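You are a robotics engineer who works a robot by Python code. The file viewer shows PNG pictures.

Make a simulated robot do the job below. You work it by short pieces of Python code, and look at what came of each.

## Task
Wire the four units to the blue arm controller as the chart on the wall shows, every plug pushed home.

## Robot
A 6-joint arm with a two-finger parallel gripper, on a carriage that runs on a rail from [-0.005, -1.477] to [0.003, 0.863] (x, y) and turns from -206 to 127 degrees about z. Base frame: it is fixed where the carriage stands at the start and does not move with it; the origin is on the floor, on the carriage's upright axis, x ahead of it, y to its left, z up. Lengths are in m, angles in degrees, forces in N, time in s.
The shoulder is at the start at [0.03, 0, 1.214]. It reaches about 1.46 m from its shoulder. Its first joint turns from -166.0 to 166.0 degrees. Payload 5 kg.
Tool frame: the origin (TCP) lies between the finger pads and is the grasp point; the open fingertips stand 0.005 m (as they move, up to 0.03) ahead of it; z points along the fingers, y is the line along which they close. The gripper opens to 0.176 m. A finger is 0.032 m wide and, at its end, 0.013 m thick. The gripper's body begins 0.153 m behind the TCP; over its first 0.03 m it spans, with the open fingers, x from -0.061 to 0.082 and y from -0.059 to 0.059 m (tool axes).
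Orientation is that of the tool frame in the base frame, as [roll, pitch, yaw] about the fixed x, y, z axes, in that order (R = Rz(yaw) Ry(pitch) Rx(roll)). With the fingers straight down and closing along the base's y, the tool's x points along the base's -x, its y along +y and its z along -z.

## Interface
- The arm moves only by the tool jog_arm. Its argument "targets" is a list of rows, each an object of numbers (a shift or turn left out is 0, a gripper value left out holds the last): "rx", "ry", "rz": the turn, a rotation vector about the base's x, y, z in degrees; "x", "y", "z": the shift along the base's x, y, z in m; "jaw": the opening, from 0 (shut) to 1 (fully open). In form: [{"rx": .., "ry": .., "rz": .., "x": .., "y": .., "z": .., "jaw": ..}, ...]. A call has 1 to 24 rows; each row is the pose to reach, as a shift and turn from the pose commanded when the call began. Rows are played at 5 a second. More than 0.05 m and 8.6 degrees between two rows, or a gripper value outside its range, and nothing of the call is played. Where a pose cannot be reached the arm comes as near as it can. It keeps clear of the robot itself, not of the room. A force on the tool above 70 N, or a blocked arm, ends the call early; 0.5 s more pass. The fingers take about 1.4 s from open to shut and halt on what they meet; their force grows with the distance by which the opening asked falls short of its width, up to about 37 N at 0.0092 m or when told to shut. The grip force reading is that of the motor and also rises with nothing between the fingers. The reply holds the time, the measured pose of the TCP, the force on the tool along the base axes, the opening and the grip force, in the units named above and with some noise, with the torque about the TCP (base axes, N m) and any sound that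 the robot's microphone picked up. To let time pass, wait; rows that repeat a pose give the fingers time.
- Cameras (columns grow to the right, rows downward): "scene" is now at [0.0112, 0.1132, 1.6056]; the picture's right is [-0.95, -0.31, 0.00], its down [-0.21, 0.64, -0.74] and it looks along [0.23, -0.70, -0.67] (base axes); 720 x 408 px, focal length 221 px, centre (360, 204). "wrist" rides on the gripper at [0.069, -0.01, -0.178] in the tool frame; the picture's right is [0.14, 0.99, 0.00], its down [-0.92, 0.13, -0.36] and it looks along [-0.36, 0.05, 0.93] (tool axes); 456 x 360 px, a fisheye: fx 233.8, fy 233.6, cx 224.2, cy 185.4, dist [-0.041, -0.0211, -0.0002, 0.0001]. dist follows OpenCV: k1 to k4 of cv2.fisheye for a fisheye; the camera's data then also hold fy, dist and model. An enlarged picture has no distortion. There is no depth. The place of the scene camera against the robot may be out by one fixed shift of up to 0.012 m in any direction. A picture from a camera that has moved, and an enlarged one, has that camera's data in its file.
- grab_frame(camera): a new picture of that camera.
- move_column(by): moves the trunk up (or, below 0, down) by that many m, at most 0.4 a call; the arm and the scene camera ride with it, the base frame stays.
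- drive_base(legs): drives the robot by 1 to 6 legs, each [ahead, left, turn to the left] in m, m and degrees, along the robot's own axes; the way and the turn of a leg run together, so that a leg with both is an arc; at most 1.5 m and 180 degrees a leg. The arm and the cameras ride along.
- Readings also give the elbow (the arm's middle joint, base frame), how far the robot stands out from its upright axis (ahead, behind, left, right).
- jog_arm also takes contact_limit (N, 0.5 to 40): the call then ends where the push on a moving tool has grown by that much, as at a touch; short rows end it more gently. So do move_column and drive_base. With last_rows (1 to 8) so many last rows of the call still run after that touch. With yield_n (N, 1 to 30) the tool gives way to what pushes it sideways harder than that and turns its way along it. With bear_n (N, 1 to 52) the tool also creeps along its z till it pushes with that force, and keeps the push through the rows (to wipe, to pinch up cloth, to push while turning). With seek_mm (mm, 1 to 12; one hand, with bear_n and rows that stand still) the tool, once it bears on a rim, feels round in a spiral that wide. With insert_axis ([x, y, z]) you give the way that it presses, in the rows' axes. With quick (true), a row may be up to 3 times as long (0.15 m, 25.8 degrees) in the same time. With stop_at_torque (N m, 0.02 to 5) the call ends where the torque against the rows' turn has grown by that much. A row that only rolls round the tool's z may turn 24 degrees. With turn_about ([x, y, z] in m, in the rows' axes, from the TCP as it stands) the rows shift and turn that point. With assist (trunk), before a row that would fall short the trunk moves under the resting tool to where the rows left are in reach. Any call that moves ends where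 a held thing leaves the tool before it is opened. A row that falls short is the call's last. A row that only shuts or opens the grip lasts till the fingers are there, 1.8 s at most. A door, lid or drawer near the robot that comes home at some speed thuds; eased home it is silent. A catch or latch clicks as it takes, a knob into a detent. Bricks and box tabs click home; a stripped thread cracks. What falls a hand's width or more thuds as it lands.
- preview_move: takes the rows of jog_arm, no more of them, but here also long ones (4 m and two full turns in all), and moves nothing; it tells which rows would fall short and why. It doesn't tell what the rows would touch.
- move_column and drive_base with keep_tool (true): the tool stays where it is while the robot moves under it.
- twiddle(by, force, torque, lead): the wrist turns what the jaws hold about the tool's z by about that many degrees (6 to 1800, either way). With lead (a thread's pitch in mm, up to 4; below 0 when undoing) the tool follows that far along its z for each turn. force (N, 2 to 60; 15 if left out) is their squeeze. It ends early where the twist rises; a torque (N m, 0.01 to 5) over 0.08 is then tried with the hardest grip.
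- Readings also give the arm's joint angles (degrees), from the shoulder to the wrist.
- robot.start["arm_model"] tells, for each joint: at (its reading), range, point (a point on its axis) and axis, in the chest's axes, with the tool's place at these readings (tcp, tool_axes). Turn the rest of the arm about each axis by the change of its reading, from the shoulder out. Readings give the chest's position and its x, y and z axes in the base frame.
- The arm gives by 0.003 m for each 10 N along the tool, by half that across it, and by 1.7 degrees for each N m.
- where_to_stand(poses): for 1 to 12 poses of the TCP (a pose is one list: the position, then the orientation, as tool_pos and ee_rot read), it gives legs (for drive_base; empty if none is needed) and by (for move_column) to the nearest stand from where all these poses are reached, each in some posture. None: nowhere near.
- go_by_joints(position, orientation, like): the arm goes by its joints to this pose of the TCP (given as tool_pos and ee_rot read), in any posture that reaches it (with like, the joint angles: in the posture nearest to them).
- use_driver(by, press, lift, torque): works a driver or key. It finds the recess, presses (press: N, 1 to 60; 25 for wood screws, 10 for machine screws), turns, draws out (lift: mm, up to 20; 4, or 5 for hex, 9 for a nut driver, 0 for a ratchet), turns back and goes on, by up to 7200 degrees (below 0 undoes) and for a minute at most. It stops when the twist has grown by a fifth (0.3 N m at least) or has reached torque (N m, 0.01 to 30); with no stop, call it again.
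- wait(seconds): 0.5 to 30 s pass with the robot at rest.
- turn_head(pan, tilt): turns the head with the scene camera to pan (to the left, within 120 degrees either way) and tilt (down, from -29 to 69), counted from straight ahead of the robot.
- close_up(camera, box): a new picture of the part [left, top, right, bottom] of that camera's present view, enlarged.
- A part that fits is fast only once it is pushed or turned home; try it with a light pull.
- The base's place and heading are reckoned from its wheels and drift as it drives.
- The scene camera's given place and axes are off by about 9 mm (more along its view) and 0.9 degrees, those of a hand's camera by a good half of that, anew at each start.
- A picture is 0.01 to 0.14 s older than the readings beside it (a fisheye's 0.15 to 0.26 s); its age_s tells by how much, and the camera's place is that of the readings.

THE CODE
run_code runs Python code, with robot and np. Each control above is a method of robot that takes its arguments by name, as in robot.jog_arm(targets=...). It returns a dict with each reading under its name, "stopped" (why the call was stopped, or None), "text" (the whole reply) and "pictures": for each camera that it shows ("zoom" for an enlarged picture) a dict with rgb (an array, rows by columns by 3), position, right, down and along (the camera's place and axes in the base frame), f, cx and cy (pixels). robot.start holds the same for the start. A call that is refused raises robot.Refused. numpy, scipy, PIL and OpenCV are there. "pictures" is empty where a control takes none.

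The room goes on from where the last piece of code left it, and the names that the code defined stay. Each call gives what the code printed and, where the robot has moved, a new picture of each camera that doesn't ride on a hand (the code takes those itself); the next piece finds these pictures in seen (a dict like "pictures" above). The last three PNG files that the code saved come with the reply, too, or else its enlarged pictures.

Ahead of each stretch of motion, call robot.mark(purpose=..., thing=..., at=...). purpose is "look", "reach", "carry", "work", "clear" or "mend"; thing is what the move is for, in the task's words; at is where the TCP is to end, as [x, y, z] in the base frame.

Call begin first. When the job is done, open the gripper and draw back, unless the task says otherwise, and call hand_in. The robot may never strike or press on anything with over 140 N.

Request:
begin()

```text
The code runs in /workdir/runs/start0.
t: 0.0
tool_pos: [0.1243, -0.5927, 1.1414]
ee_rot: [180.0, 0.0, -179.9]
contact_force: [0.1, -0.1, 0.7]
ft_torque: [0.01, 0.04, -0.01]
opening: 0.1759
finger_force: 0.1
joint angles: [81.0, 20.1, 0.0, 120.4, 0.0, 39.6, -81.0]
elbow: [0.0723, -0.2631, 1.8095]
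trunk travel left (down, up): [-0.181, 0.169]
robot x, y, heading: [0.0003, 0.0012, -0.0]
stands out: [0.247, 0.247, 1.094, 1.707]
chest position: [0.0001, 0.0005, 1.214]
chest axes: [[1.0, 0.0, 0.0], [0.0, 1.0, 0.0], [0.0, 0.0, 1.0]]
head pan, tilt: [-72.1, 42.3]
at 0 s; pictures: scene
```

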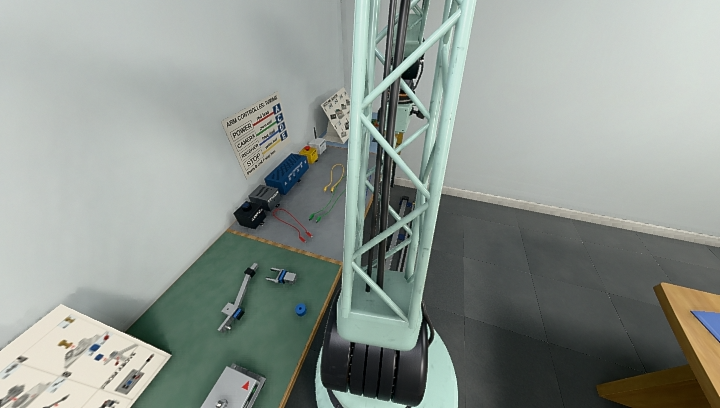

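```python
print(robot.start.keys())
print(robot.start['arm_model'])
for k,p in robot.start['pictures'].items(): print(k,{a:b for a,b in p.items() if a!='rgb'})
r=robot.close_up(camera='scene',box=[210,80,310,190])
r=robot.close_up(camera='scene',box=[220,125,360,255])
r=robot.grab_frame(camera='wrist')
from PIL import Image
Image.fromarray(r['pictures']['wrist']['rgb']).save('w.png')
```

```text
dict_keys(['stopped', 'text', 't', 'tool_pos', 'ee_rot', 'contact_force', 'ft_torque', 'opening', 'finger_force', 'joint angles', 'elbow', 'trunk travel left (down, up)', 'robot x, y, heading', 'stands out', 'chest position', 'chest axes', 'head pan, tilt', 'pictures', 'arm_model'])
{'at': [81.02, 20.1, 0.0, 120.35, -0.01, 39.55, -81.01], 'range': [[-164.0, 164.0], [-84.0, 118.0], [0.0, 0.0], [2.0, 147.0], [-164.0, 164.0], [-115.0, 115.0], [-172.0, 172.0]], 'point': [[0.03, 0.0, -0.178], [0.03, 0.0, 0.0], [0.0405, -0.0661, 0.183], [0.0715, -0.2622, 0.5946], [0.0918, -0.3912, 0.5072], [0.1236, -0.5923, 0.2606], [0.1236, -0.5924, 0.1906]], 'axis': [[0.0, 0.0, -1.0], [0.9877, 0.1561, 0.0], [0.0, 0.0, 0.0], [0.9877, 0.1561, 0.0], [0.0994, -0.629, -0.771], [0.9877, 0.1562, -0.0001], [-0.0001, 0.0, -1.0]], 'slides': [False, False, False, False, False, False, False], 'tcp': [0.1236, -0.5924, -0.0724], 'tool_axes': [[-1.0, 0.0, 0.0001], [0.0, 1.0, 0.0], [-0.0001, 0.0, -1.0]]}
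scene {'position': array([0.0112, 0.1132, 1.6056]), 'right': array([-0.9517, -0.307 ,  0.    ]), 'down': array([-0.2066,  0.6405, -0.7397]), 'along': array([ 0.2271, -0.704 , -0.673 ]), 'f': 221.4, 'cx': 360.0, 'cy': 204.0, 'age_s': 0.117}
wrist {'position': array([ 0.0548, -0.6011,  1.3206]), 'right': array([-0.1377,  0.9905,  0.001 ]), 'down': array([0.9242, 0.1281, 0.3598]), 'along': array([ 0.3564,  0.0504, -0.933 ]), 'f': 233.8, 'cx': 224.2, 'cy': 185.4, 'fy': 233.6, 'dist': array([-0.041 , -0.0211, -0.0002,  0.0001]), 'model': 'fisheye', 'age_s': 0.192}
at 0 s; pictures: w.png
```

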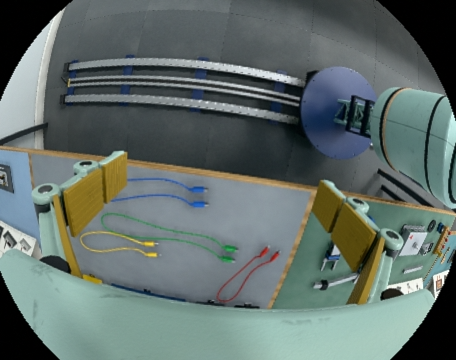

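```python
r=robot.close_up(camera='scene',box=[210,80,310,190])
print({a:b for a,b in r['pictures']['zoom'].items() if a!='rgb'}, r['pictures']['zoom']['rgb'].shape)
r=robot.close_up(camera='scene',box=[220,125,360,255])
r=robot.close_up(camera='wrist',box=[60,160,310,320])
```

```text
{'position': array([0.0112, 0.1132, 1.6056]), 'right': array([-0.9517, -0.307 ,  0.    ]), 'down': array([-0.2066,  0.6405, -0.7397]), 'along': array([ 0.2271, -0.704 , -0.673 ]), 'f': 821.3, 'cx': 730.9, 'cy': 459.9, 'age_s': 0.117} (408, 720, 3)
at 0 s; pictures: 005_zoom.png, 006_zoom.png, 007_zoom.png
```

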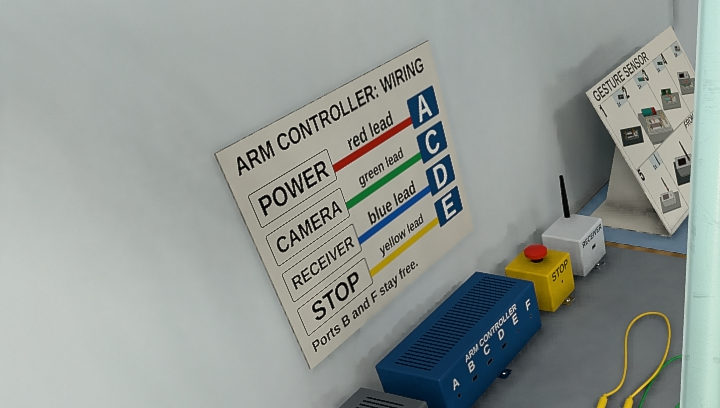

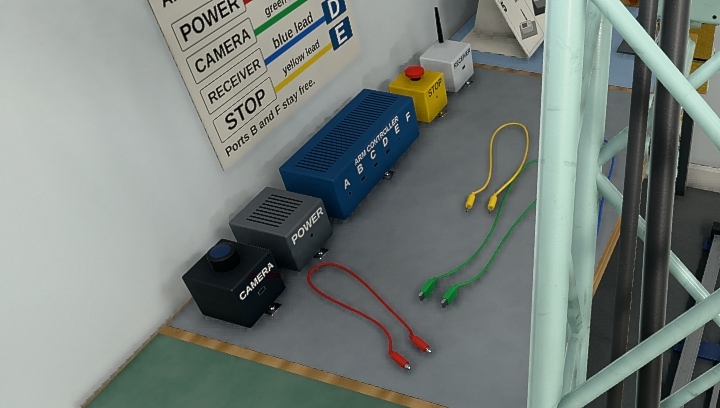

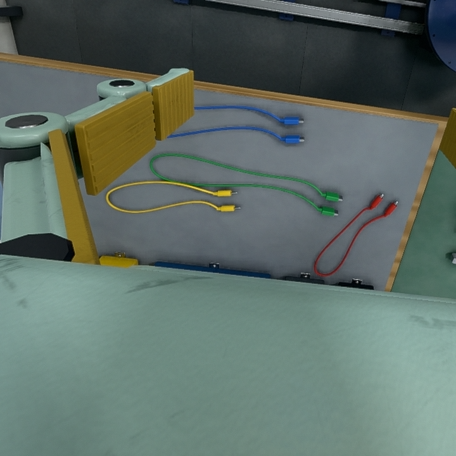

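```python
import cv2, pickle
from PIL import Image
from scipy.spatial.transform import Rotation as Rot
np.set_printoptions(precision=4,suppress=True,linewidth=150)
P={}
def zoom(cam,box,name,scale=2,save=True):
    p=robot.close_up(camera=cam,box=[float(b) for b in box])['pictures']['zoom']; P[name]=p
    if save:
        im=Image.fromarray(p['rgb']); im=im.resize((int(im.width*scale),int(im.height*scale)),Image.BICUBIC); im.save(name+'.png')
    return p
def ray(p,u,v):
    if p.get('model')=='fisheye':
        K=np.array([[p['f'],0,p['cx']],[0,p['fy'],p['cy']],[0,0,1]])
        x,y=cv2.fisheye.undistortPoints(np.array([[[u,v]]],float),K,np.array(p['dist'],float))[0,0]
    else:
        x=(u-p['cx'])/p['f']; y=(v-p['cy'])/p.get('fy',p['f'])
    d=x*np.array(p['right'])+y*np.array(p['down'])+np.array(p['along'])
    return np.array(p['position']),d/np.linalg.norm(d)
def proj(p,X):
    d=np.array(X)-p['position']; x,y,z=d@p['right'],d@p['down'],d@p['along']
    if p.get('model')=='fisheye':
        r=np.hypot(x,y); th=np.arctan2(r,z); k=p['dist']; td=th*(1+k[0]*th**2+k[1]*th**4+k[2]*th**6+k[3]*th**8)
        return np.array([p['cx']+p['f']*td*x/r,p['cy']+p['fy']*td*y/r])
    return np.array([p['cx']+p['f']*x/z,p['cy']+p.get('fy',p['f'])*y/z])
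def onplane(p,u,v,z,ax=2):
    o,d=ray(p,u,v); return o+d*(z-o[ax])/d[ax]
def tri(obs):
    A=np.zeros((3,3));b=np.zeros(3);rs=[]
    for p,u,v in obs:
        o,d=ray(p,u,v); M=np.eye(3)-np.outer(d,d); A+=M;b+=M@o; rs.append((o,M))
    X=np.linalg.solve(A,b); return X,[round(float(np.linalg.norm(M@(X-o))),4) for o,M in rs]
zoom('scene',[225,170,335,232],'s1')
zoom('scene',[250,130,360,192],'s2')
zoom('wrist',[180,175,290,275],'w1')
print({a:b for a,b in P['w1'].items() if a!='rgb'})
```

```text
{'position': array([ 0.0548, -0.6011,  1.3206]), 'right': array([-0.1377,  0.9905,  0.001 ]), 'down': array([0.9242, 0.1281, 0.3598]), 'along': array([ 0.3564,  0.0504, -0.933 ]), 'f': 890.1, 'cx': 181.1, 'cy': 61.1, 'age_s': 0.192}
at 0 s; pictures: s1.png, s2.png, w1.png
```

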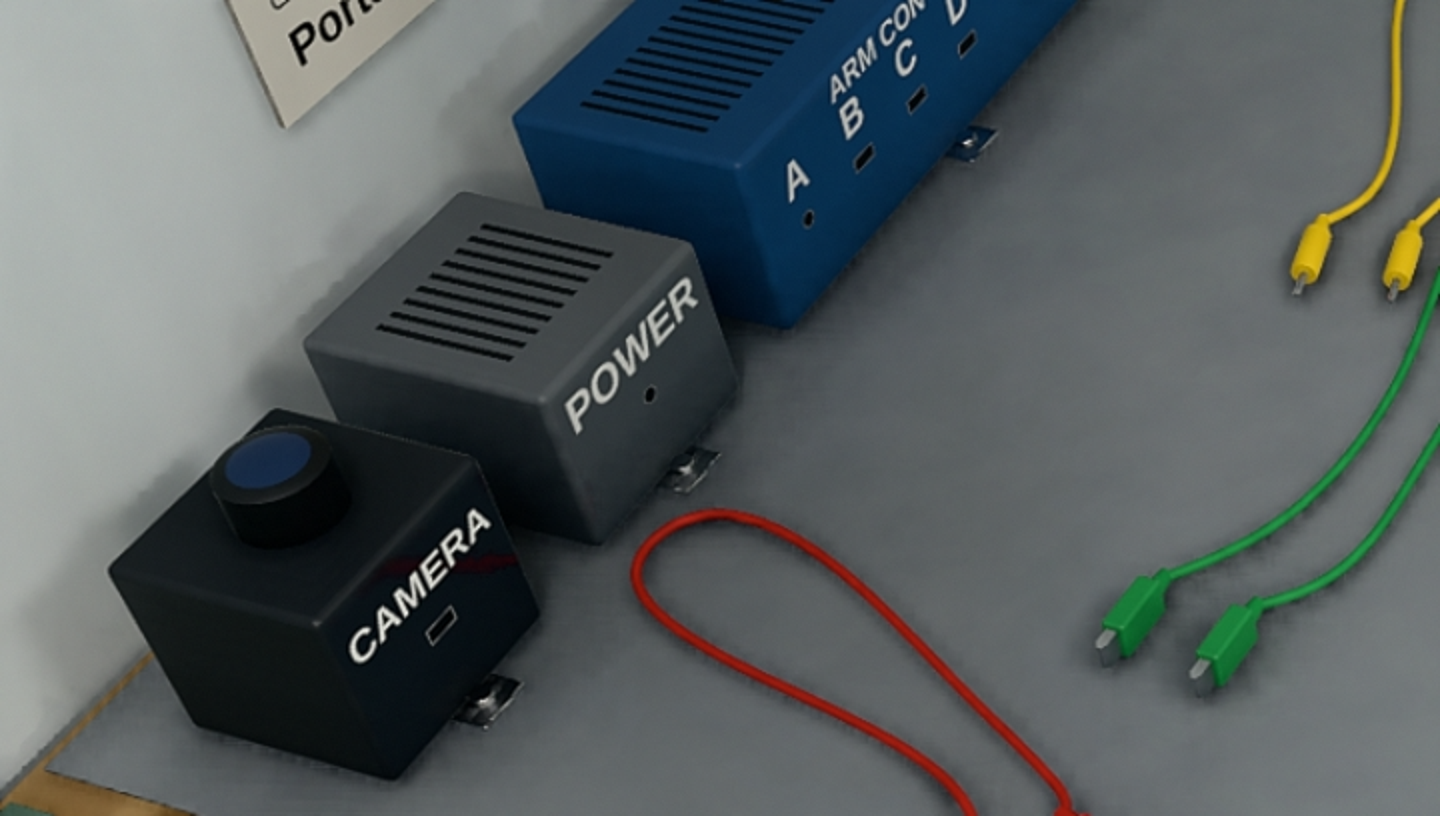

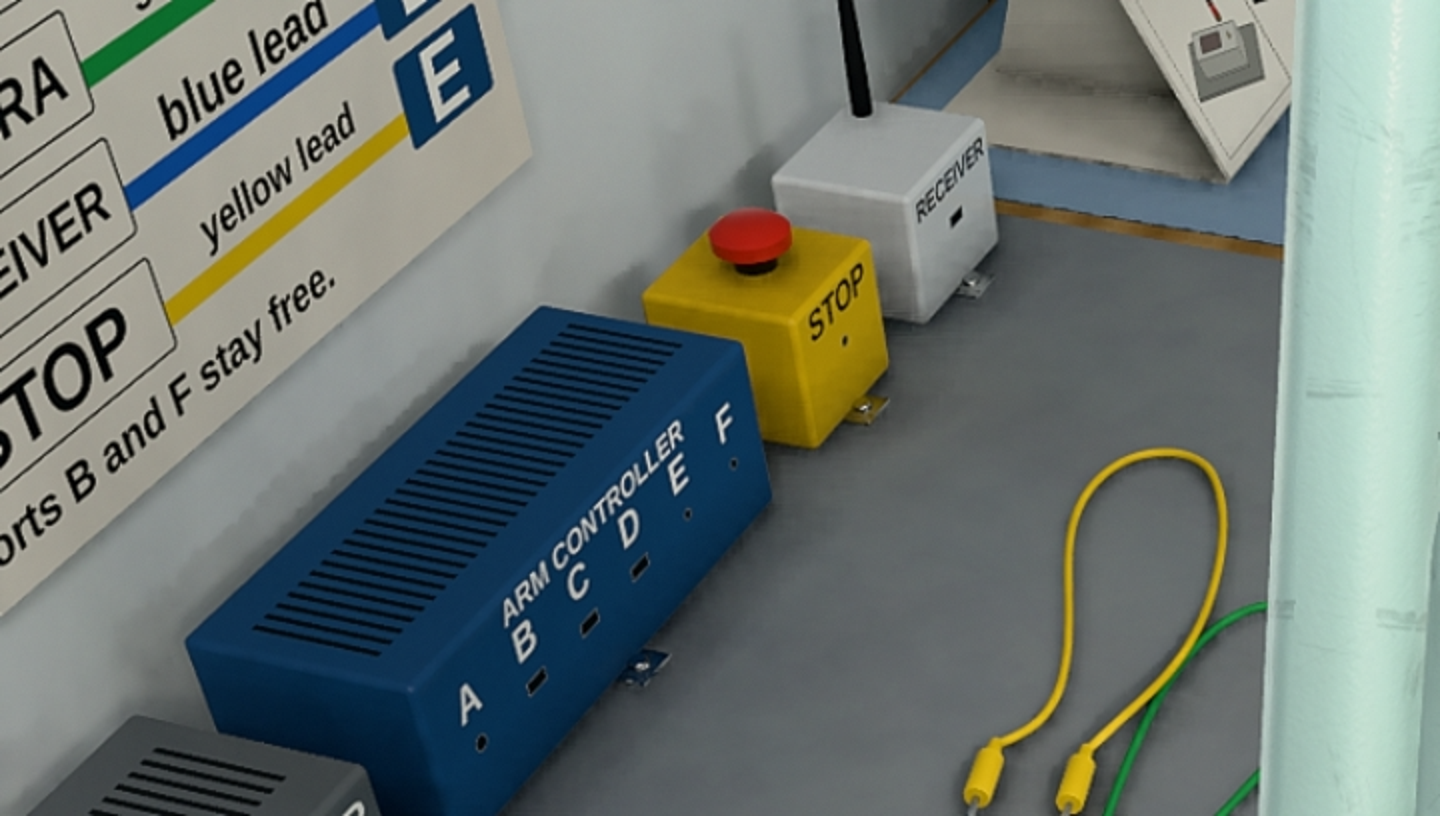

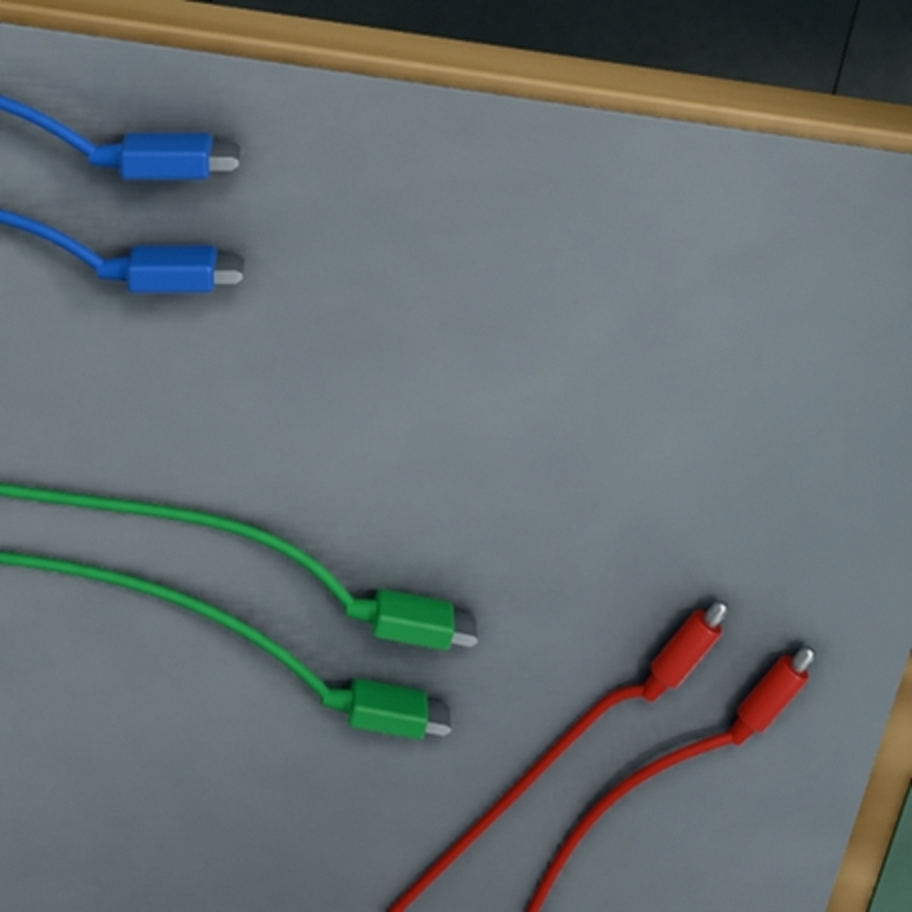

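```python
print(tri([(P['s1'],1099/2,647/2),(P['w1'],450/2,730/2)]))
print(tri([(P['s1'],1193/2,677/2),(P['w1'],476/2,640/2)]))
zoom('wrist',[215,238,245,268],'w2')
zoom('wrist',[182,180,214,212],'w3')
zoom('scene',[298,208,330,226],'s3')
```

```text
(array([ 0.4675, -0.5147,  0.8284]), [0.0068, 0.0068])
(array([ 0.4282, -0.5118,  0.829 ]), [0.0061, 0.0061])
at 0 s; pictures: w2.png, w3.png, s3.png
```

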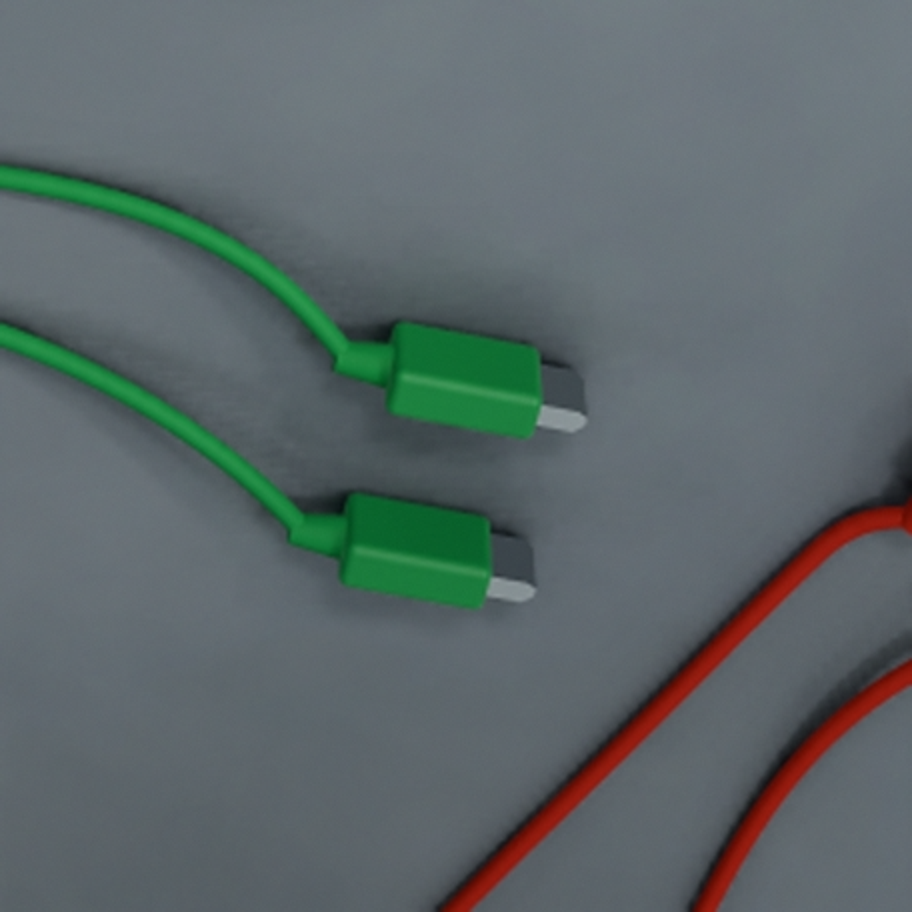

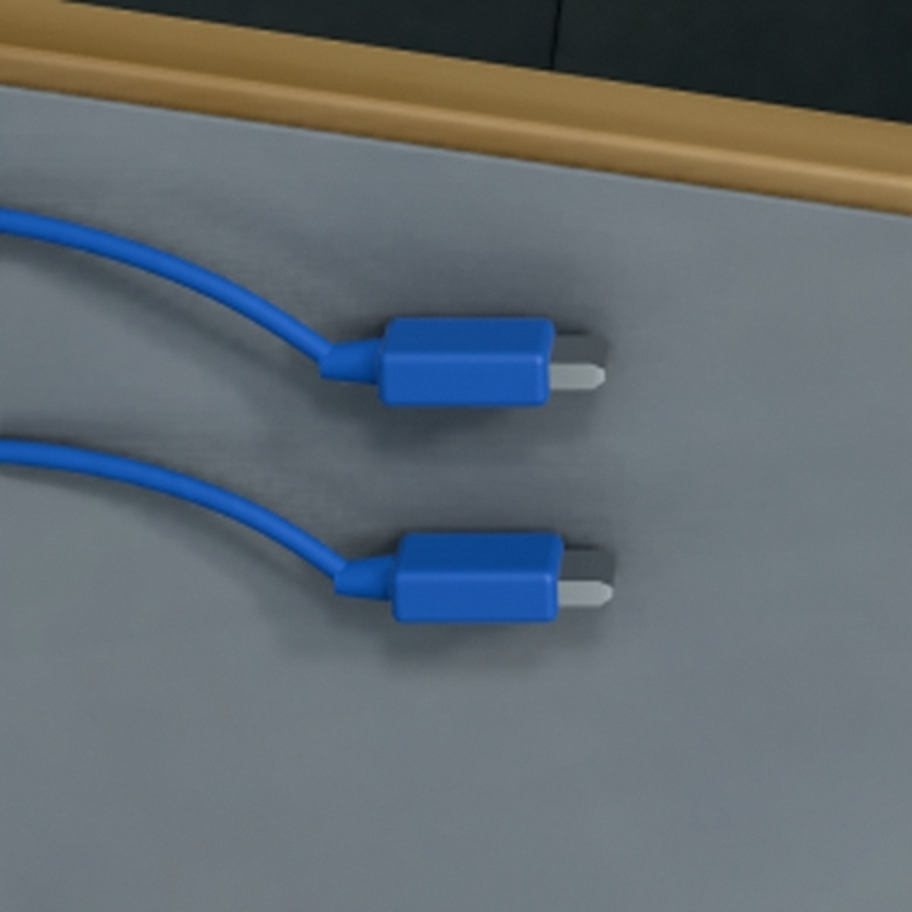

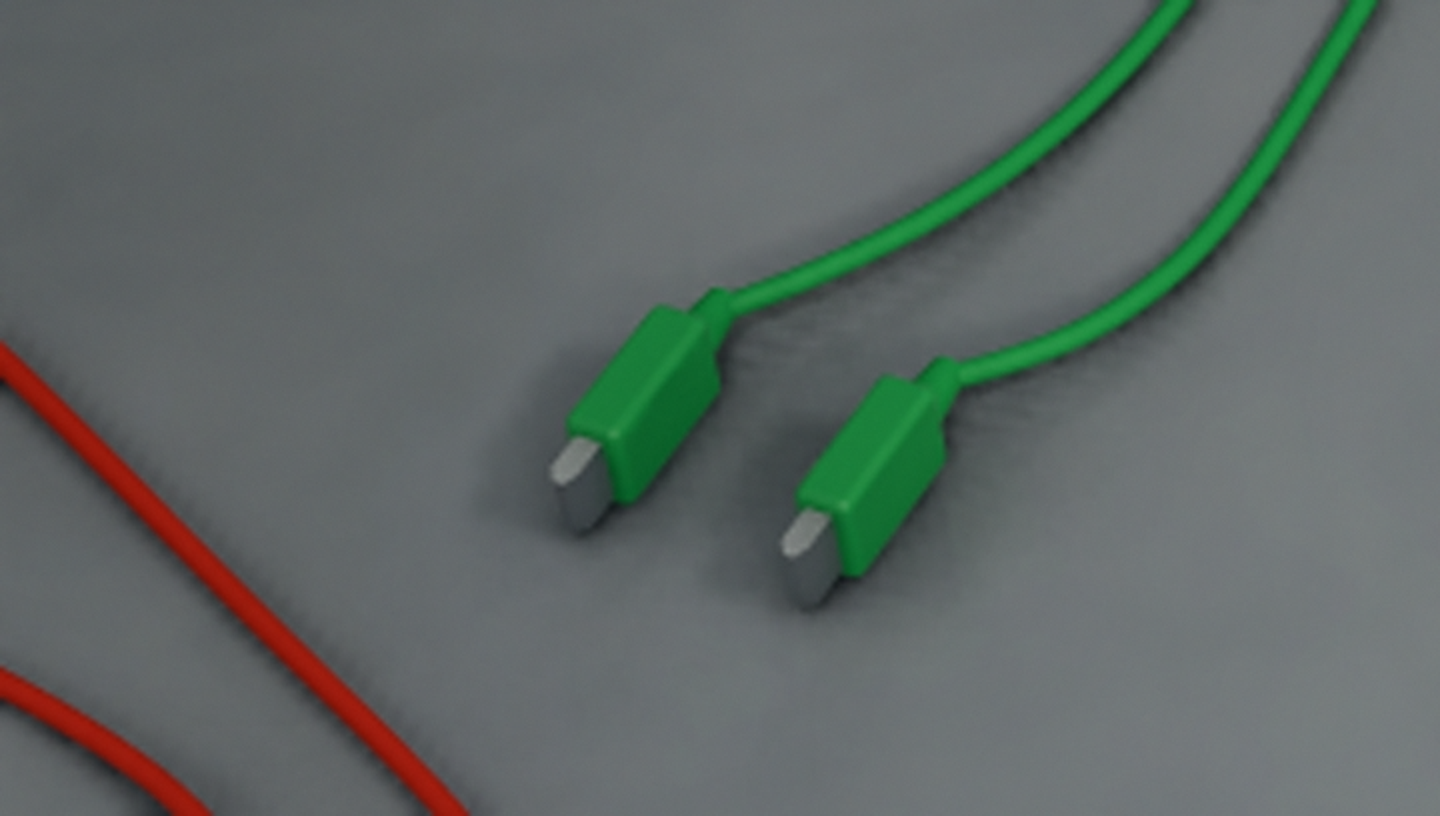

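```python
zt=0.812
for n,(u,v) in dict(cam_bl=(395,779),cam_br=(540,612),pow_bl=(600,545),pow_br=(739,385),ctl_bl=(789,329),cam_back=(195,724)).items(): print(n,onplane(P['s1'],u/2,v/2,zt))
for n,(u,v) in dict(ctl_br=(773,497),stop_bl=(817,448),stop_br=(888,368),rec_bl=(925,323),rec_br=(998,242)).items(): print(n,onplane(P['s2'],u/2,v/2,zt))
zoom('scene',[248,207,270,225],'s4')
zoom('scene',[283,168,303,190],'s5')
zoom('scene',[312,138,328,160],'s6')
```

```text
cam_bl [ 0.6962 -0.3952  0.812 ]
cam_br [ 0.6974 -0.4835  0.812 ]
pow_bl [ 0.6972 -0.5221  0.812 ]
pow_br [ 0.6985 -0.6221  0.812 ]
ctl_bl [ 0.6984 -0.6603  0.812 ]
cam_back [ 0.7834 -0.3951  0.812 ]
ctl_br [ 0.701  -0.9479  0.812 ]
stop_bl [ 0.7009 -0.9952  0.812 ]
stop_br [ 0.7011 -1.0773  0.812 ]
rec_bl [ 0.7027 -1.1259  0.812 ]
rec_br [ 0.7024 -1.2203  0.812 ]
at 0 s; pictures: s4.png, s5.png, s6.png
```

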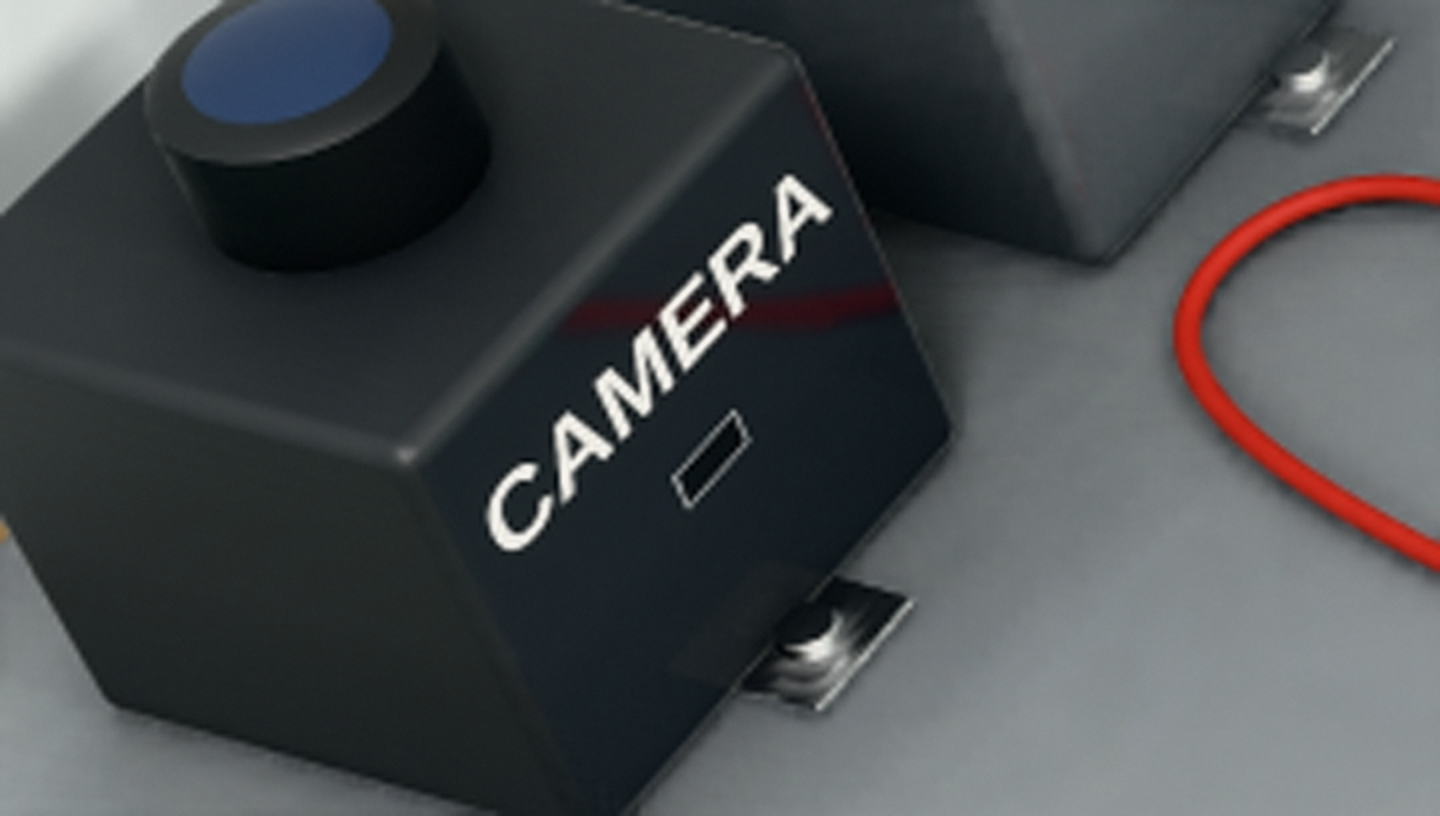

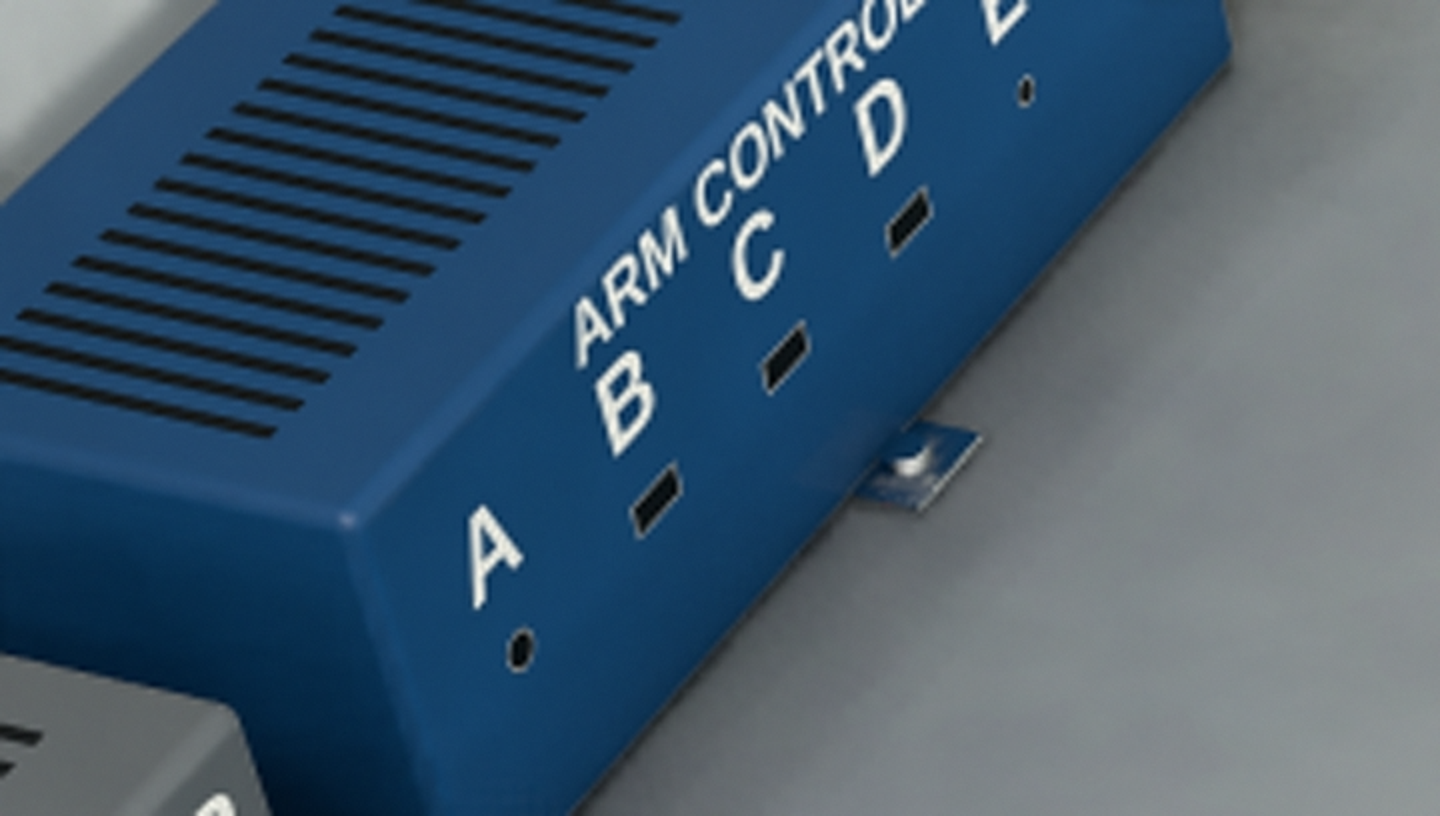

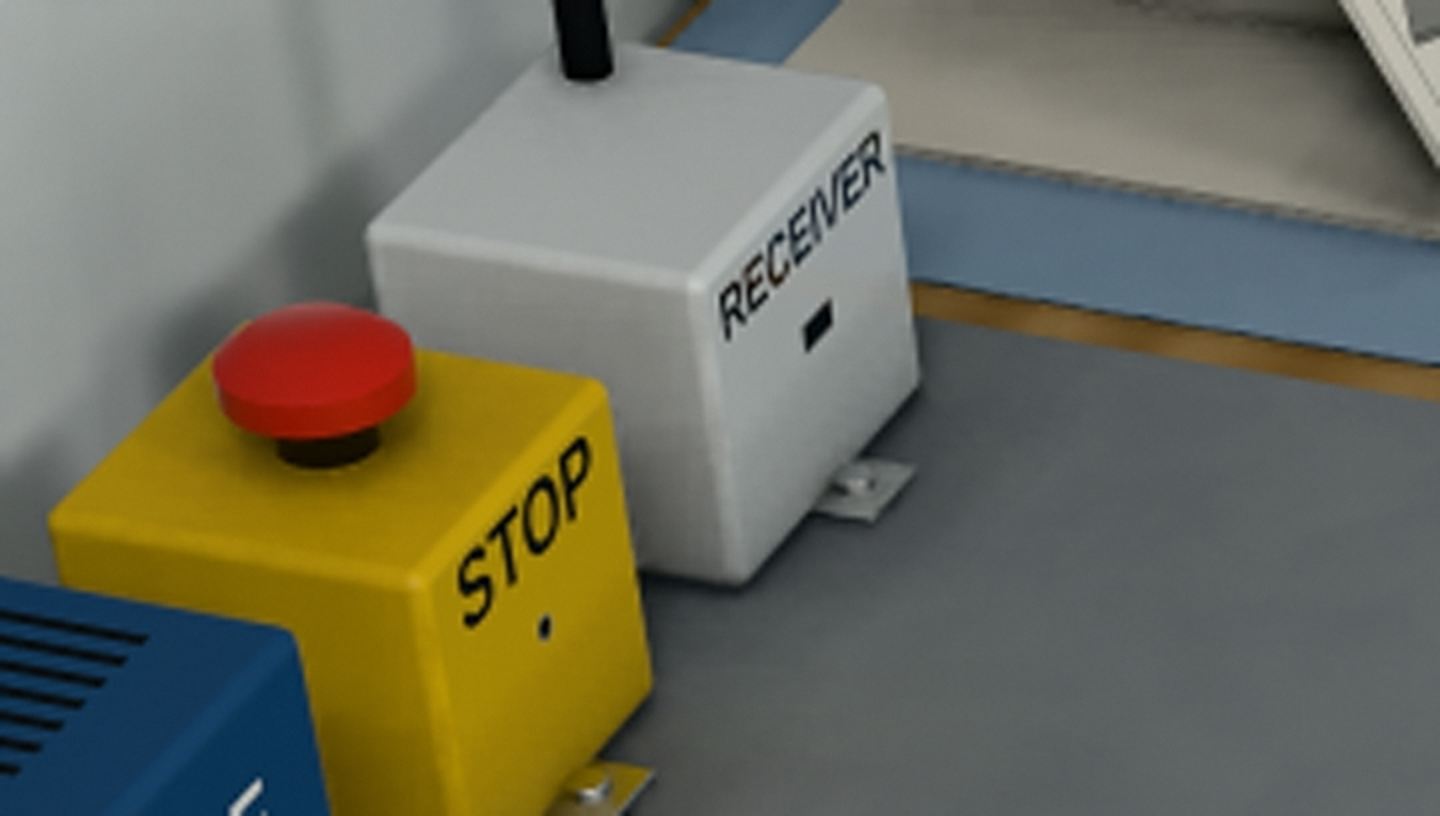

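```python
for n,(u,v) in dict(a=(672,478),b=(737,410),c=(751,440),d=(688,508),top=(405,457)).items(): print(n,onplane(P['s4'],u/2,v/2,0.697,0))
for n,(u,v) in dict(A=(520,650),B=(656,500),C=(786,358),D=(908,222),E=(1025,91),top=(347,520)).items(): print(n,onplane(P['s5'],u/2,v/2,0.6995,0))
for n,(u,v) in dict(S=(545,628),R=(818,326),top=(695,283)).items(): print(n,onplane(P['s6'],u/2,v/2,0.702,0))
print('Pw',onplane(P['s1'],650/2,394/2,0.698,0))
# plug dims
for n,(u,v) in dict(a=(388,372),b=(540,396),c=(534,438),d=(386,414),tip=(587,420),t1=(540,405),t2=(536,428)).items(): print(n,onplane(P['w2'],u/2,v/2,0.83))
for n,(u,v) in dict(a=(380,357),b=(550,357),c=(550,407),d=(380,407),tip=(606,376),t1=(551,364),t2=(551,389)).items(): print(n,onplane(P['w3'],u/2,v/2,0.83))
print(onplane(P['w2'],540/2,344/2,onplane(P['w2'],540/2,396/2,0.83)[0],0))
zoom('wrist',[60,150,300,310],'w4',scale=3)
```

```text
a [ 0.697  -0.4327  0.8506]
b [ 0.697  -0.4478  0.8503]
c [ 0.697  -0.448   0.8437]
d [ 0.697  -0.4331  0.8438]
top [ 0.697  -0.3942  0.8927]
A [ 0.6995 -0.6919  0.8475]
B [ 0.6995 -0.737   0.848 ]
C [ 0.6995 -0.7823  0.8482]
D [ 0.6995 -0.8271  0.8489]
E [ 0.6995 -0.8721  0.8497]
top [ 0.6995 -0.6597  0.8985]
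S [ 0.702  -1.0398  0.8486]
R [ 0.702  -1.1744  0.8501]
top [ 0.702  -1.1222  0.8863]
Pw [ 0.698  -0.5733  0.8478]
a [ 0.4147 -0.5469  0.83  ]
b [ 0.416 -0.52   0.83 ]
c [ 0.4249 -0.5197  0.83  ]
d [ 0.4234 -0.546   0.83  ]
tip [ 0.4199 -0.5111  0.83  ]
t1 [ 0.4179 -0.5197  0.83  ]
t2 [ 0.4228 -0.5197  0.83  ]
a [ 0.2619 -0.6444  0.83  ]
b [ 0.2583 -0.6182  0.83  ]
c [ 0.2667 -0.6173  0.83  ]
d [ 0.2703 -0.6436  0.83  ]
tip [ 0.2602 -0.6092  0.83  ]
t1 [ 0.2594 -0.6179  0.83  ]
t2 [ 0.2636 -0.6175  0.83  ]
[ 0.416  -0.5193  0.8151]
at 0 s; pictures: w4.png
```

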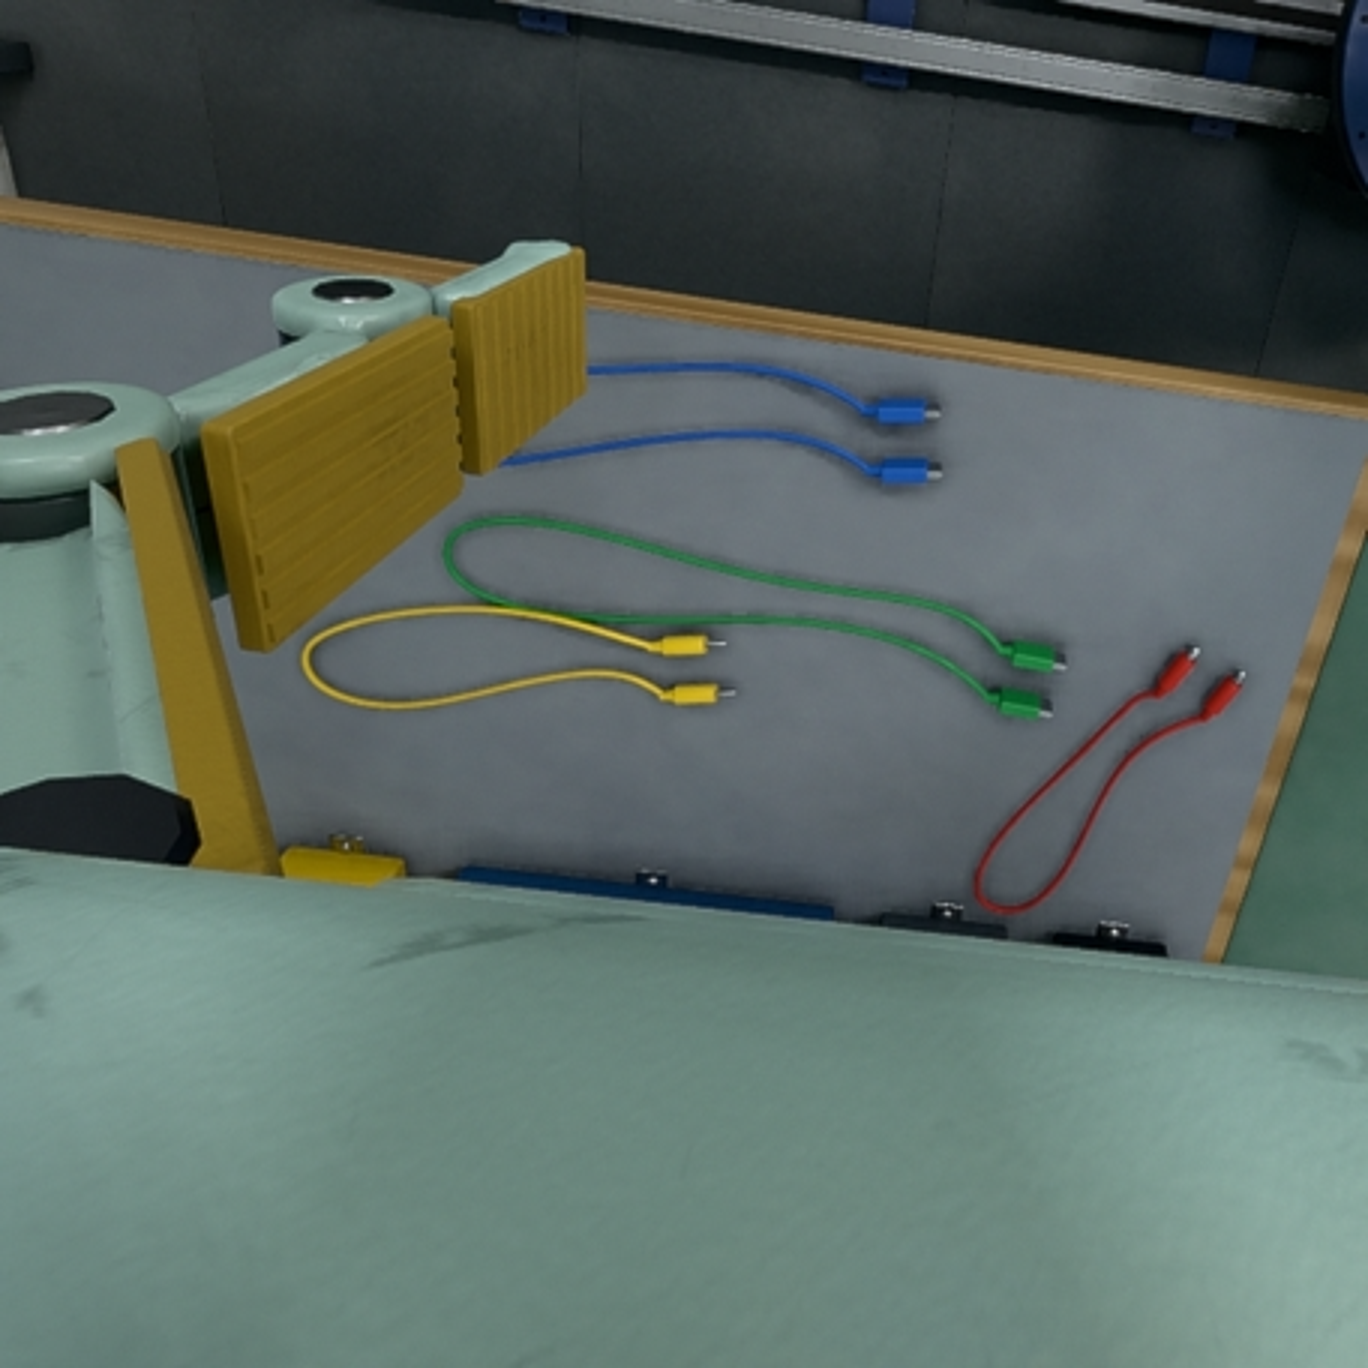

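```python
for n,(u,v) in dict(r1t=(1196,648),r1b=(1162,690),r2t=(1242,672),r2b=(1207,714),y1t=(726,644),y1b=(662,646),y2t=(736,692),y2b=(674,695)).items(): print(n,onplane(P['w4'],u/3,v/3,0.818))
s0=robot.start['pictures']['scene']; print('wall',onplane(s0,500,208,0))
def ee(psi): return [180,0,((psi+180)+180)%360-180]
poses=[[0.44,-0.41,0.843]+ee(155),[0.26,-0.63,0.843]+ee(97),[0.68,-0.44,0.875]+ee(0),[0.68,-1.175,0.875]+ee(0),[0.47,-0.78,0.843]+ee(97)]
print(robot.where_to_stand(poses=poses)['text'])
for i in range(3):
    r=robot.grab_frame(camera='wrist'); print(r['text'], r['pictures']['wrist']['position'], r['pictures']['wrist']['along'])
print(r.keys())
```

```text
r1t [ 0.4035 -0.4293  0.818 ]
r1b [ 0.4386 -0.4443  0.818 ]
r2t [ 0.4176 -0.396   0.818 ]
r2b [ 0.4535 -0.4112  0.818 ]
y1t [ 0.4415 -0.7264  0.818 ]
y1b [ 0.4486 -0.7668  0.818 ]
y2t [ 0.4781 -0.7188  0.818 ]
y2b [ 0.486  -0.7587  0.818 ]
wall [-0.8741 -1.9607  0.    ]
legs: [[-0.0033, -0.9783, 0.0]]
by: 0.1
taken [ 0.0548 -0.6011  1.3206] [ 0.3564  0.0504 -0.933 ]
taken [ 0.0548 -0.6011  1.3206] [ 0.3564  0.0504 -0.933 ]
taken [ 0.0548 -0.6011  1.3206] [ 0.3564  0.0504 -0.933 ]
dict_keys(['stopped', 'text', 'taken', 'pictures'])
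at 0 s; pictures: scene
```

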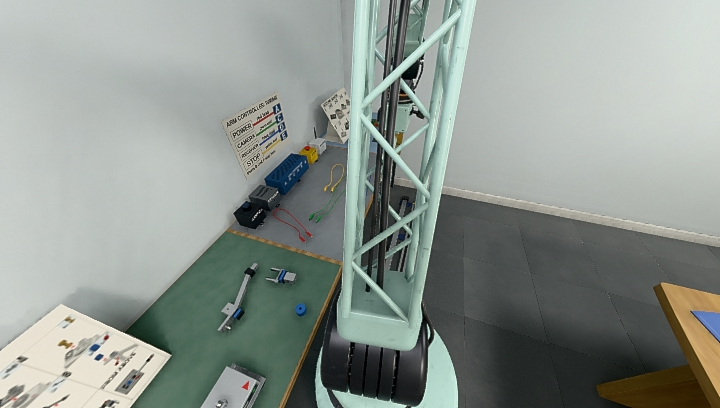

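```python
R0=np.diag([-1.,1,-1])
def Rpsi(psi): return Rot.from_euler('z',psi,degrees=True).as_matrix()@R0
def Rc(p): 
    M=np.array([p['right'],p['down'],p['along']]).T; U,_,V=np.linalg.svd(M); return U@V
def Ree(r): return Rot.from_euler('xyz',r['ee_rot'],degrees=True).as_matrix()
w0=robot.start['pictures']['wrist']
LOG=[(np.array(robot.start['tool_pos']),Ree(robot.start),np.array(w0['position']),Rc(w0))]
MT=np.array([0.069,-0.01,-0.178]); MR=Ree(robot.start).T@Rc(w0)
def toolof(p):
    R=Rc(p)@MR.T; return np.array(p['position'])-R@MT,R
def now():
    return toolof(robot.grab_frame(camera='wrist')['pictures']['wrist'])
def psiof(R): return np.degrees(np.arctan2(-R[1,0],-R[0,0]))
S=dict(p=np.array(robot.start['tool_pos']),R=Ree(robot.start),jaw=1.0)
def report(r):
    w=robot.grab_frame(camera='wrist')['pictures']['wrist']; P['last']=w
    LOG.append((np.array(r['tool_pos']),Ree(r),np.array(w['position']),Rc(w)))
    p,R=toolof(w)
    print('t',r['t'],'stop',r['stopped'],'pos',r['tool_pos'],r['ee_rot'],'F',r['contact_force'],'T',r['ft_torque'],'open',r['opening'],r['finger_force'])
    print('   cam-tool',p,'psi %.2f'%psiof(R),'z',R[:,2],'cmd',S['p'],'J',r['joint angles'])
    known=('t','tool_pos','ee_rot','contact_force','ft_torque','opening','finger_force','joint angles','elbow','trunk travel left (down, up)','robot x, y, heading','stands out','chest position','chest axes','head pan, tilt')
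    for l in r['text'].split('\n'):
        if l.split(':')[0] not in known: print('   >',l)
def mkrow(p,R,jaw):
    d=p-S['p']; rv=Rot.from_matrix(R@S['R'].T).as_rotvec(degrees=True)
    return dict(x=float(d[0]),y=float(d[1]),z=float(d[2]),rx=float(rv[0]),ry=float(rv[1]),rz=float(rv[2]),jaw=float(np.clip(jaw,0,1)))
def play(poses,preview=False,**kw):
    rows=[mkrow(*q) for q in poses]
    if preview: print(robot.preview_move(targets=rows)['text']); return
    r=robot.jog_arm(targets=rows,**kw)
    if r['stopped'] or 'bear_n' in kw or 'yield_n' in kw:
        S['p'],S['R']=now(); S['jaw']=poses[-1][2]
    else: S['p'],S['R'],S['jaw']=np.array(poses[-1][0]),poses[-1][1],poses[-1][2]
    report(r); return r
def path(p,R=None,jaw=None,via=(),step=0.04,ang=8.3,rot=(0,1),jw=(0,0.8),nmin=2):
    """Bezier path with control points via, eased at both ends"""
    from math import comb
    R=S['R'] if R is None else R; jaw=S['jaw'] if jaw is None else jaw
    C=np.array([S['p'],*via,p],float); n=len(C)-1; t=np.linspace(0,1,400)
    B=sum(comb(n,i)*((1-t)**(n-i)*t**i)[:,None]*C[i] for i in range(n+1))
    L=np.r_[0,np.cumsum(np.linalg.norm(np.diff(B,axis=0),axis=1))]+t*1e-9
    rv=Rot.from_matrix(R@S['R'].T).as_rotvec()
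    v=np.minimum(1,0.3+np.minimum(t,1-t)/0.2); e=np.cumsum(v); e=(e-e[0])/(e[-1]-e[0])
    for N in range(nmin,80):
        s=np.interp(np.arange(0,N+1)/N,t,e)
        pts=np.array([np.interp(s*L[-1],L,B[:,k]) for k in range(3)]).T
        u=np.arange(0,N+1)/N
        a=np.clip((u-rot[0])/(rot[1]-rot[0]),0,1); j=np.clip((u-jw[0])/(jw[1]-jw[0]),0,1)
        if np.linalg.norm(np.diff(pts,axis=0),axis=1).max()<=step and np.degrees(np.linalg.norm(rv))*np.diff(a).max()<=ang: break
    return [(pts[i],Rot.from_rotvec(rv*a[i]).as_matrix()@S['R'],S['jaw']+(jaw-S['jaw'])*j[i]) for i in range(1,N+1)]
def go(p,R=None,jaw=None,via=(),kw={},**k):
    q=path(np.array(p,float),R,jaw,via,**k); r=None
    for i in range(0,len(q),24):
        r=play(q[i:i+24],**kw)
        if r['stopped']: break
    return r
def mark(pu,th,at): robot.mark(purpose=pu,thing=th,at=[float(a) for a in at])
def wsave(name='w',scale=2):
    p=robot.grab_frame(camera='wrist')['pictures']['wrist']; P[name]=p
    Image.fromarray(p['rgb']).resize((456*scale,360*scale),Image.BICUBIC).save(name+'.png'); return p
def zat(X,name,half=38,scale=2,cam='wrist',save=True):
    p=robot.grab_frame(camera=cam)['pictures'][cam]; u,v=proj(p,X)
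    H,W=p['rgb'].shape[:2]; hv=half if cam=='wrist' else half*408/720
    u=np.clip(u,half,W-half); v=np.clip(v,hv,H-hv)
    return zoom(cam,[u-half,v-hv,u+half,v+hv],name,scale,save)
# keep sharp views from the start pose for calibration
for n,X in dict(red=[0.43,-0.42,0.818],green=[0.44,-0.53,0.82],yel=[0.46,-0.74,0.818],blue=[0.28,-0.63,0.82],tabP=[0.69,-0.51,0.815],tabC=[0.69,-0.8,0.815]).items(): zat(X,'v0_'+n,half=30,save=False)
mark('reach','red lead',[0.51,-0.52,1.12])
go([0.51,-0.52,1.12],Rpsi(45),jaw=0.4)
wsave('w')
```

```text
t 2.9 stop None pos [0.508, -0.5193, 1.1193] [180.0, 0.0, -135.2] F [-0.5, -0.2, 0.0] T [0.01, -0.04, 0.02] open 0.07 0.1
   cam-tool [ 0.509  -0.5176  1.1191] psi 45.04 z [ 0.0012  0.0017 -1.    ] cmd [ 0.51 -0.52  1.12] J [47.2, 28.6, 0.0, 108.1, -0.1, 43.3, -92.0]
   > joints allow a turn about the tool's z of: [260.0, -80.0]
at 3 s; pictures: scene, w.png
```

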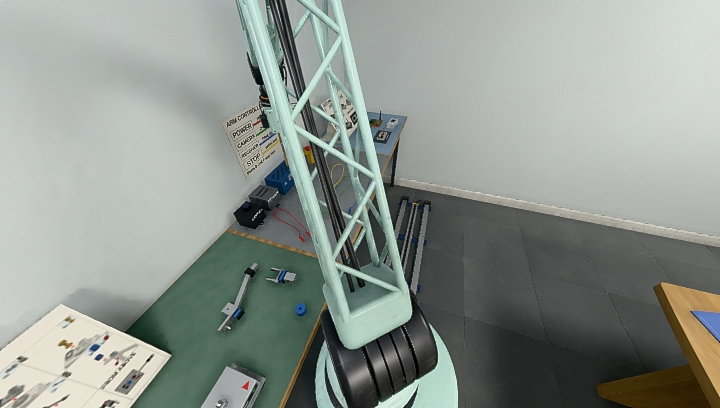

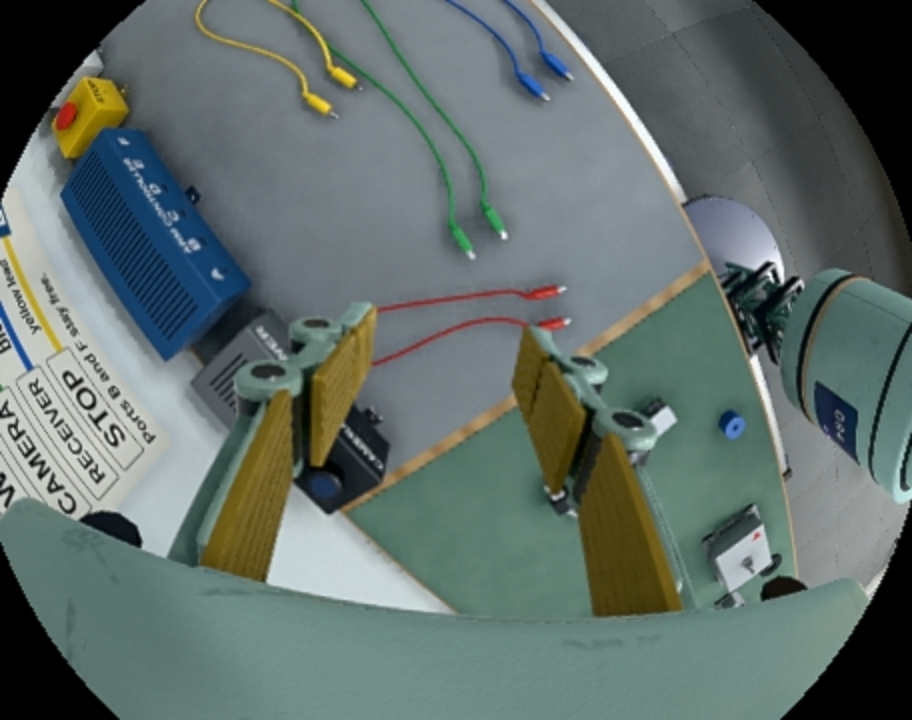

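```python
for n,X in dict(red=[0.43,-0.42,0.818],green=[0.44,-0.53,0.82],yel=[0.46,-0.74,0.818],blue=[0.28,-0.63,0.82],tabP=[0.69,-0.51,0.815],tabC=[0.69,-0.8,0.815]).items(): zat(X,'v1_'+n,half=30,save=False)
zoom('wrist',[110,130,230,250],'f1L',save=False); zoom('wrist',[235,140,355,260],'f1R',save=False)
mark('reach','red lead',[0.51,-0.52,1.12])
r=robot.drive_base(legs=[[-0.0039,-1.15,0]],keep_tool=True); print(r['text']); report(r)
mark('look','blue arm controller',[0.51,-0.52,1.12])
r=robot.turn_head(pan=20,tilt=48); report(r)
wsave('w')
```

```text
t: 26.2
tool_pos: [0.5026, -0.521, 1.1199]
ee_rot: [179.9, 0.1, -134.6]
contact_force: [-0.9, -0.1, 0.1]
ft_torque: [-0.04, -0.04, 0.01]
opening: 0.07
finger_force: 0.1
joint angles: [-52.6, 34.7, 0.0, 95.7, -0.1, 49.5, 7.9]
elbow: [0.2717, -0.8304, 1.724]
trunk travel left (down, up): [-0.181, 0.169]
robot x, y, heading: [-0.0027, -1.1603, 0.5]
stands out: [0.582, 0.247, 2.253, 0.55]
chest position: [-0.0035, -1.158, 1.2143]
chest axes: [[0.9999, 0.01, 0.0001], [-0.01, 0.9999, -0.0001], [-0.0001, 0.0001, 1.0]]
head pan, tilt: [-72.1, 42.3]
t 26.2 stop None pos [0.5026, -0.521, 1.1199] [179.9, 0.1, -134.6] F [-0.9, -0.1, 0.1] T [-0.04, -0.04, 0.01] open 0.07 0.1
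   cam-tool [ 0.5016 -0.5201  1.1188] psi 45.54 z [ 0.0035  0.0024 -1.    ] cmd [ 0.51 -0.52  1.12] J [-52.6, 34.7, 0.0, 95.7, -0.1, 49.5, 7.9]
t 28.3 stop None pos [0.5027, -0.5212, 1.1198] [179.9, 0.1, -134.6] F [-0.2, 0.5, -0.2] T [0.0, 0.02, -0.01] open 0.07 0.0
   cam-tool [ 0.5017 -0.5204  1.1188] psi 45.53 z [ 0.0034  0.0026 -1.    ] cmd [ 0.51 -0.52  1.12] J [-52.6, 34.7, 0.0, 95.7, -0.1, 49.5, 7.9]
at 28 s; pictures: scene, w.png
```

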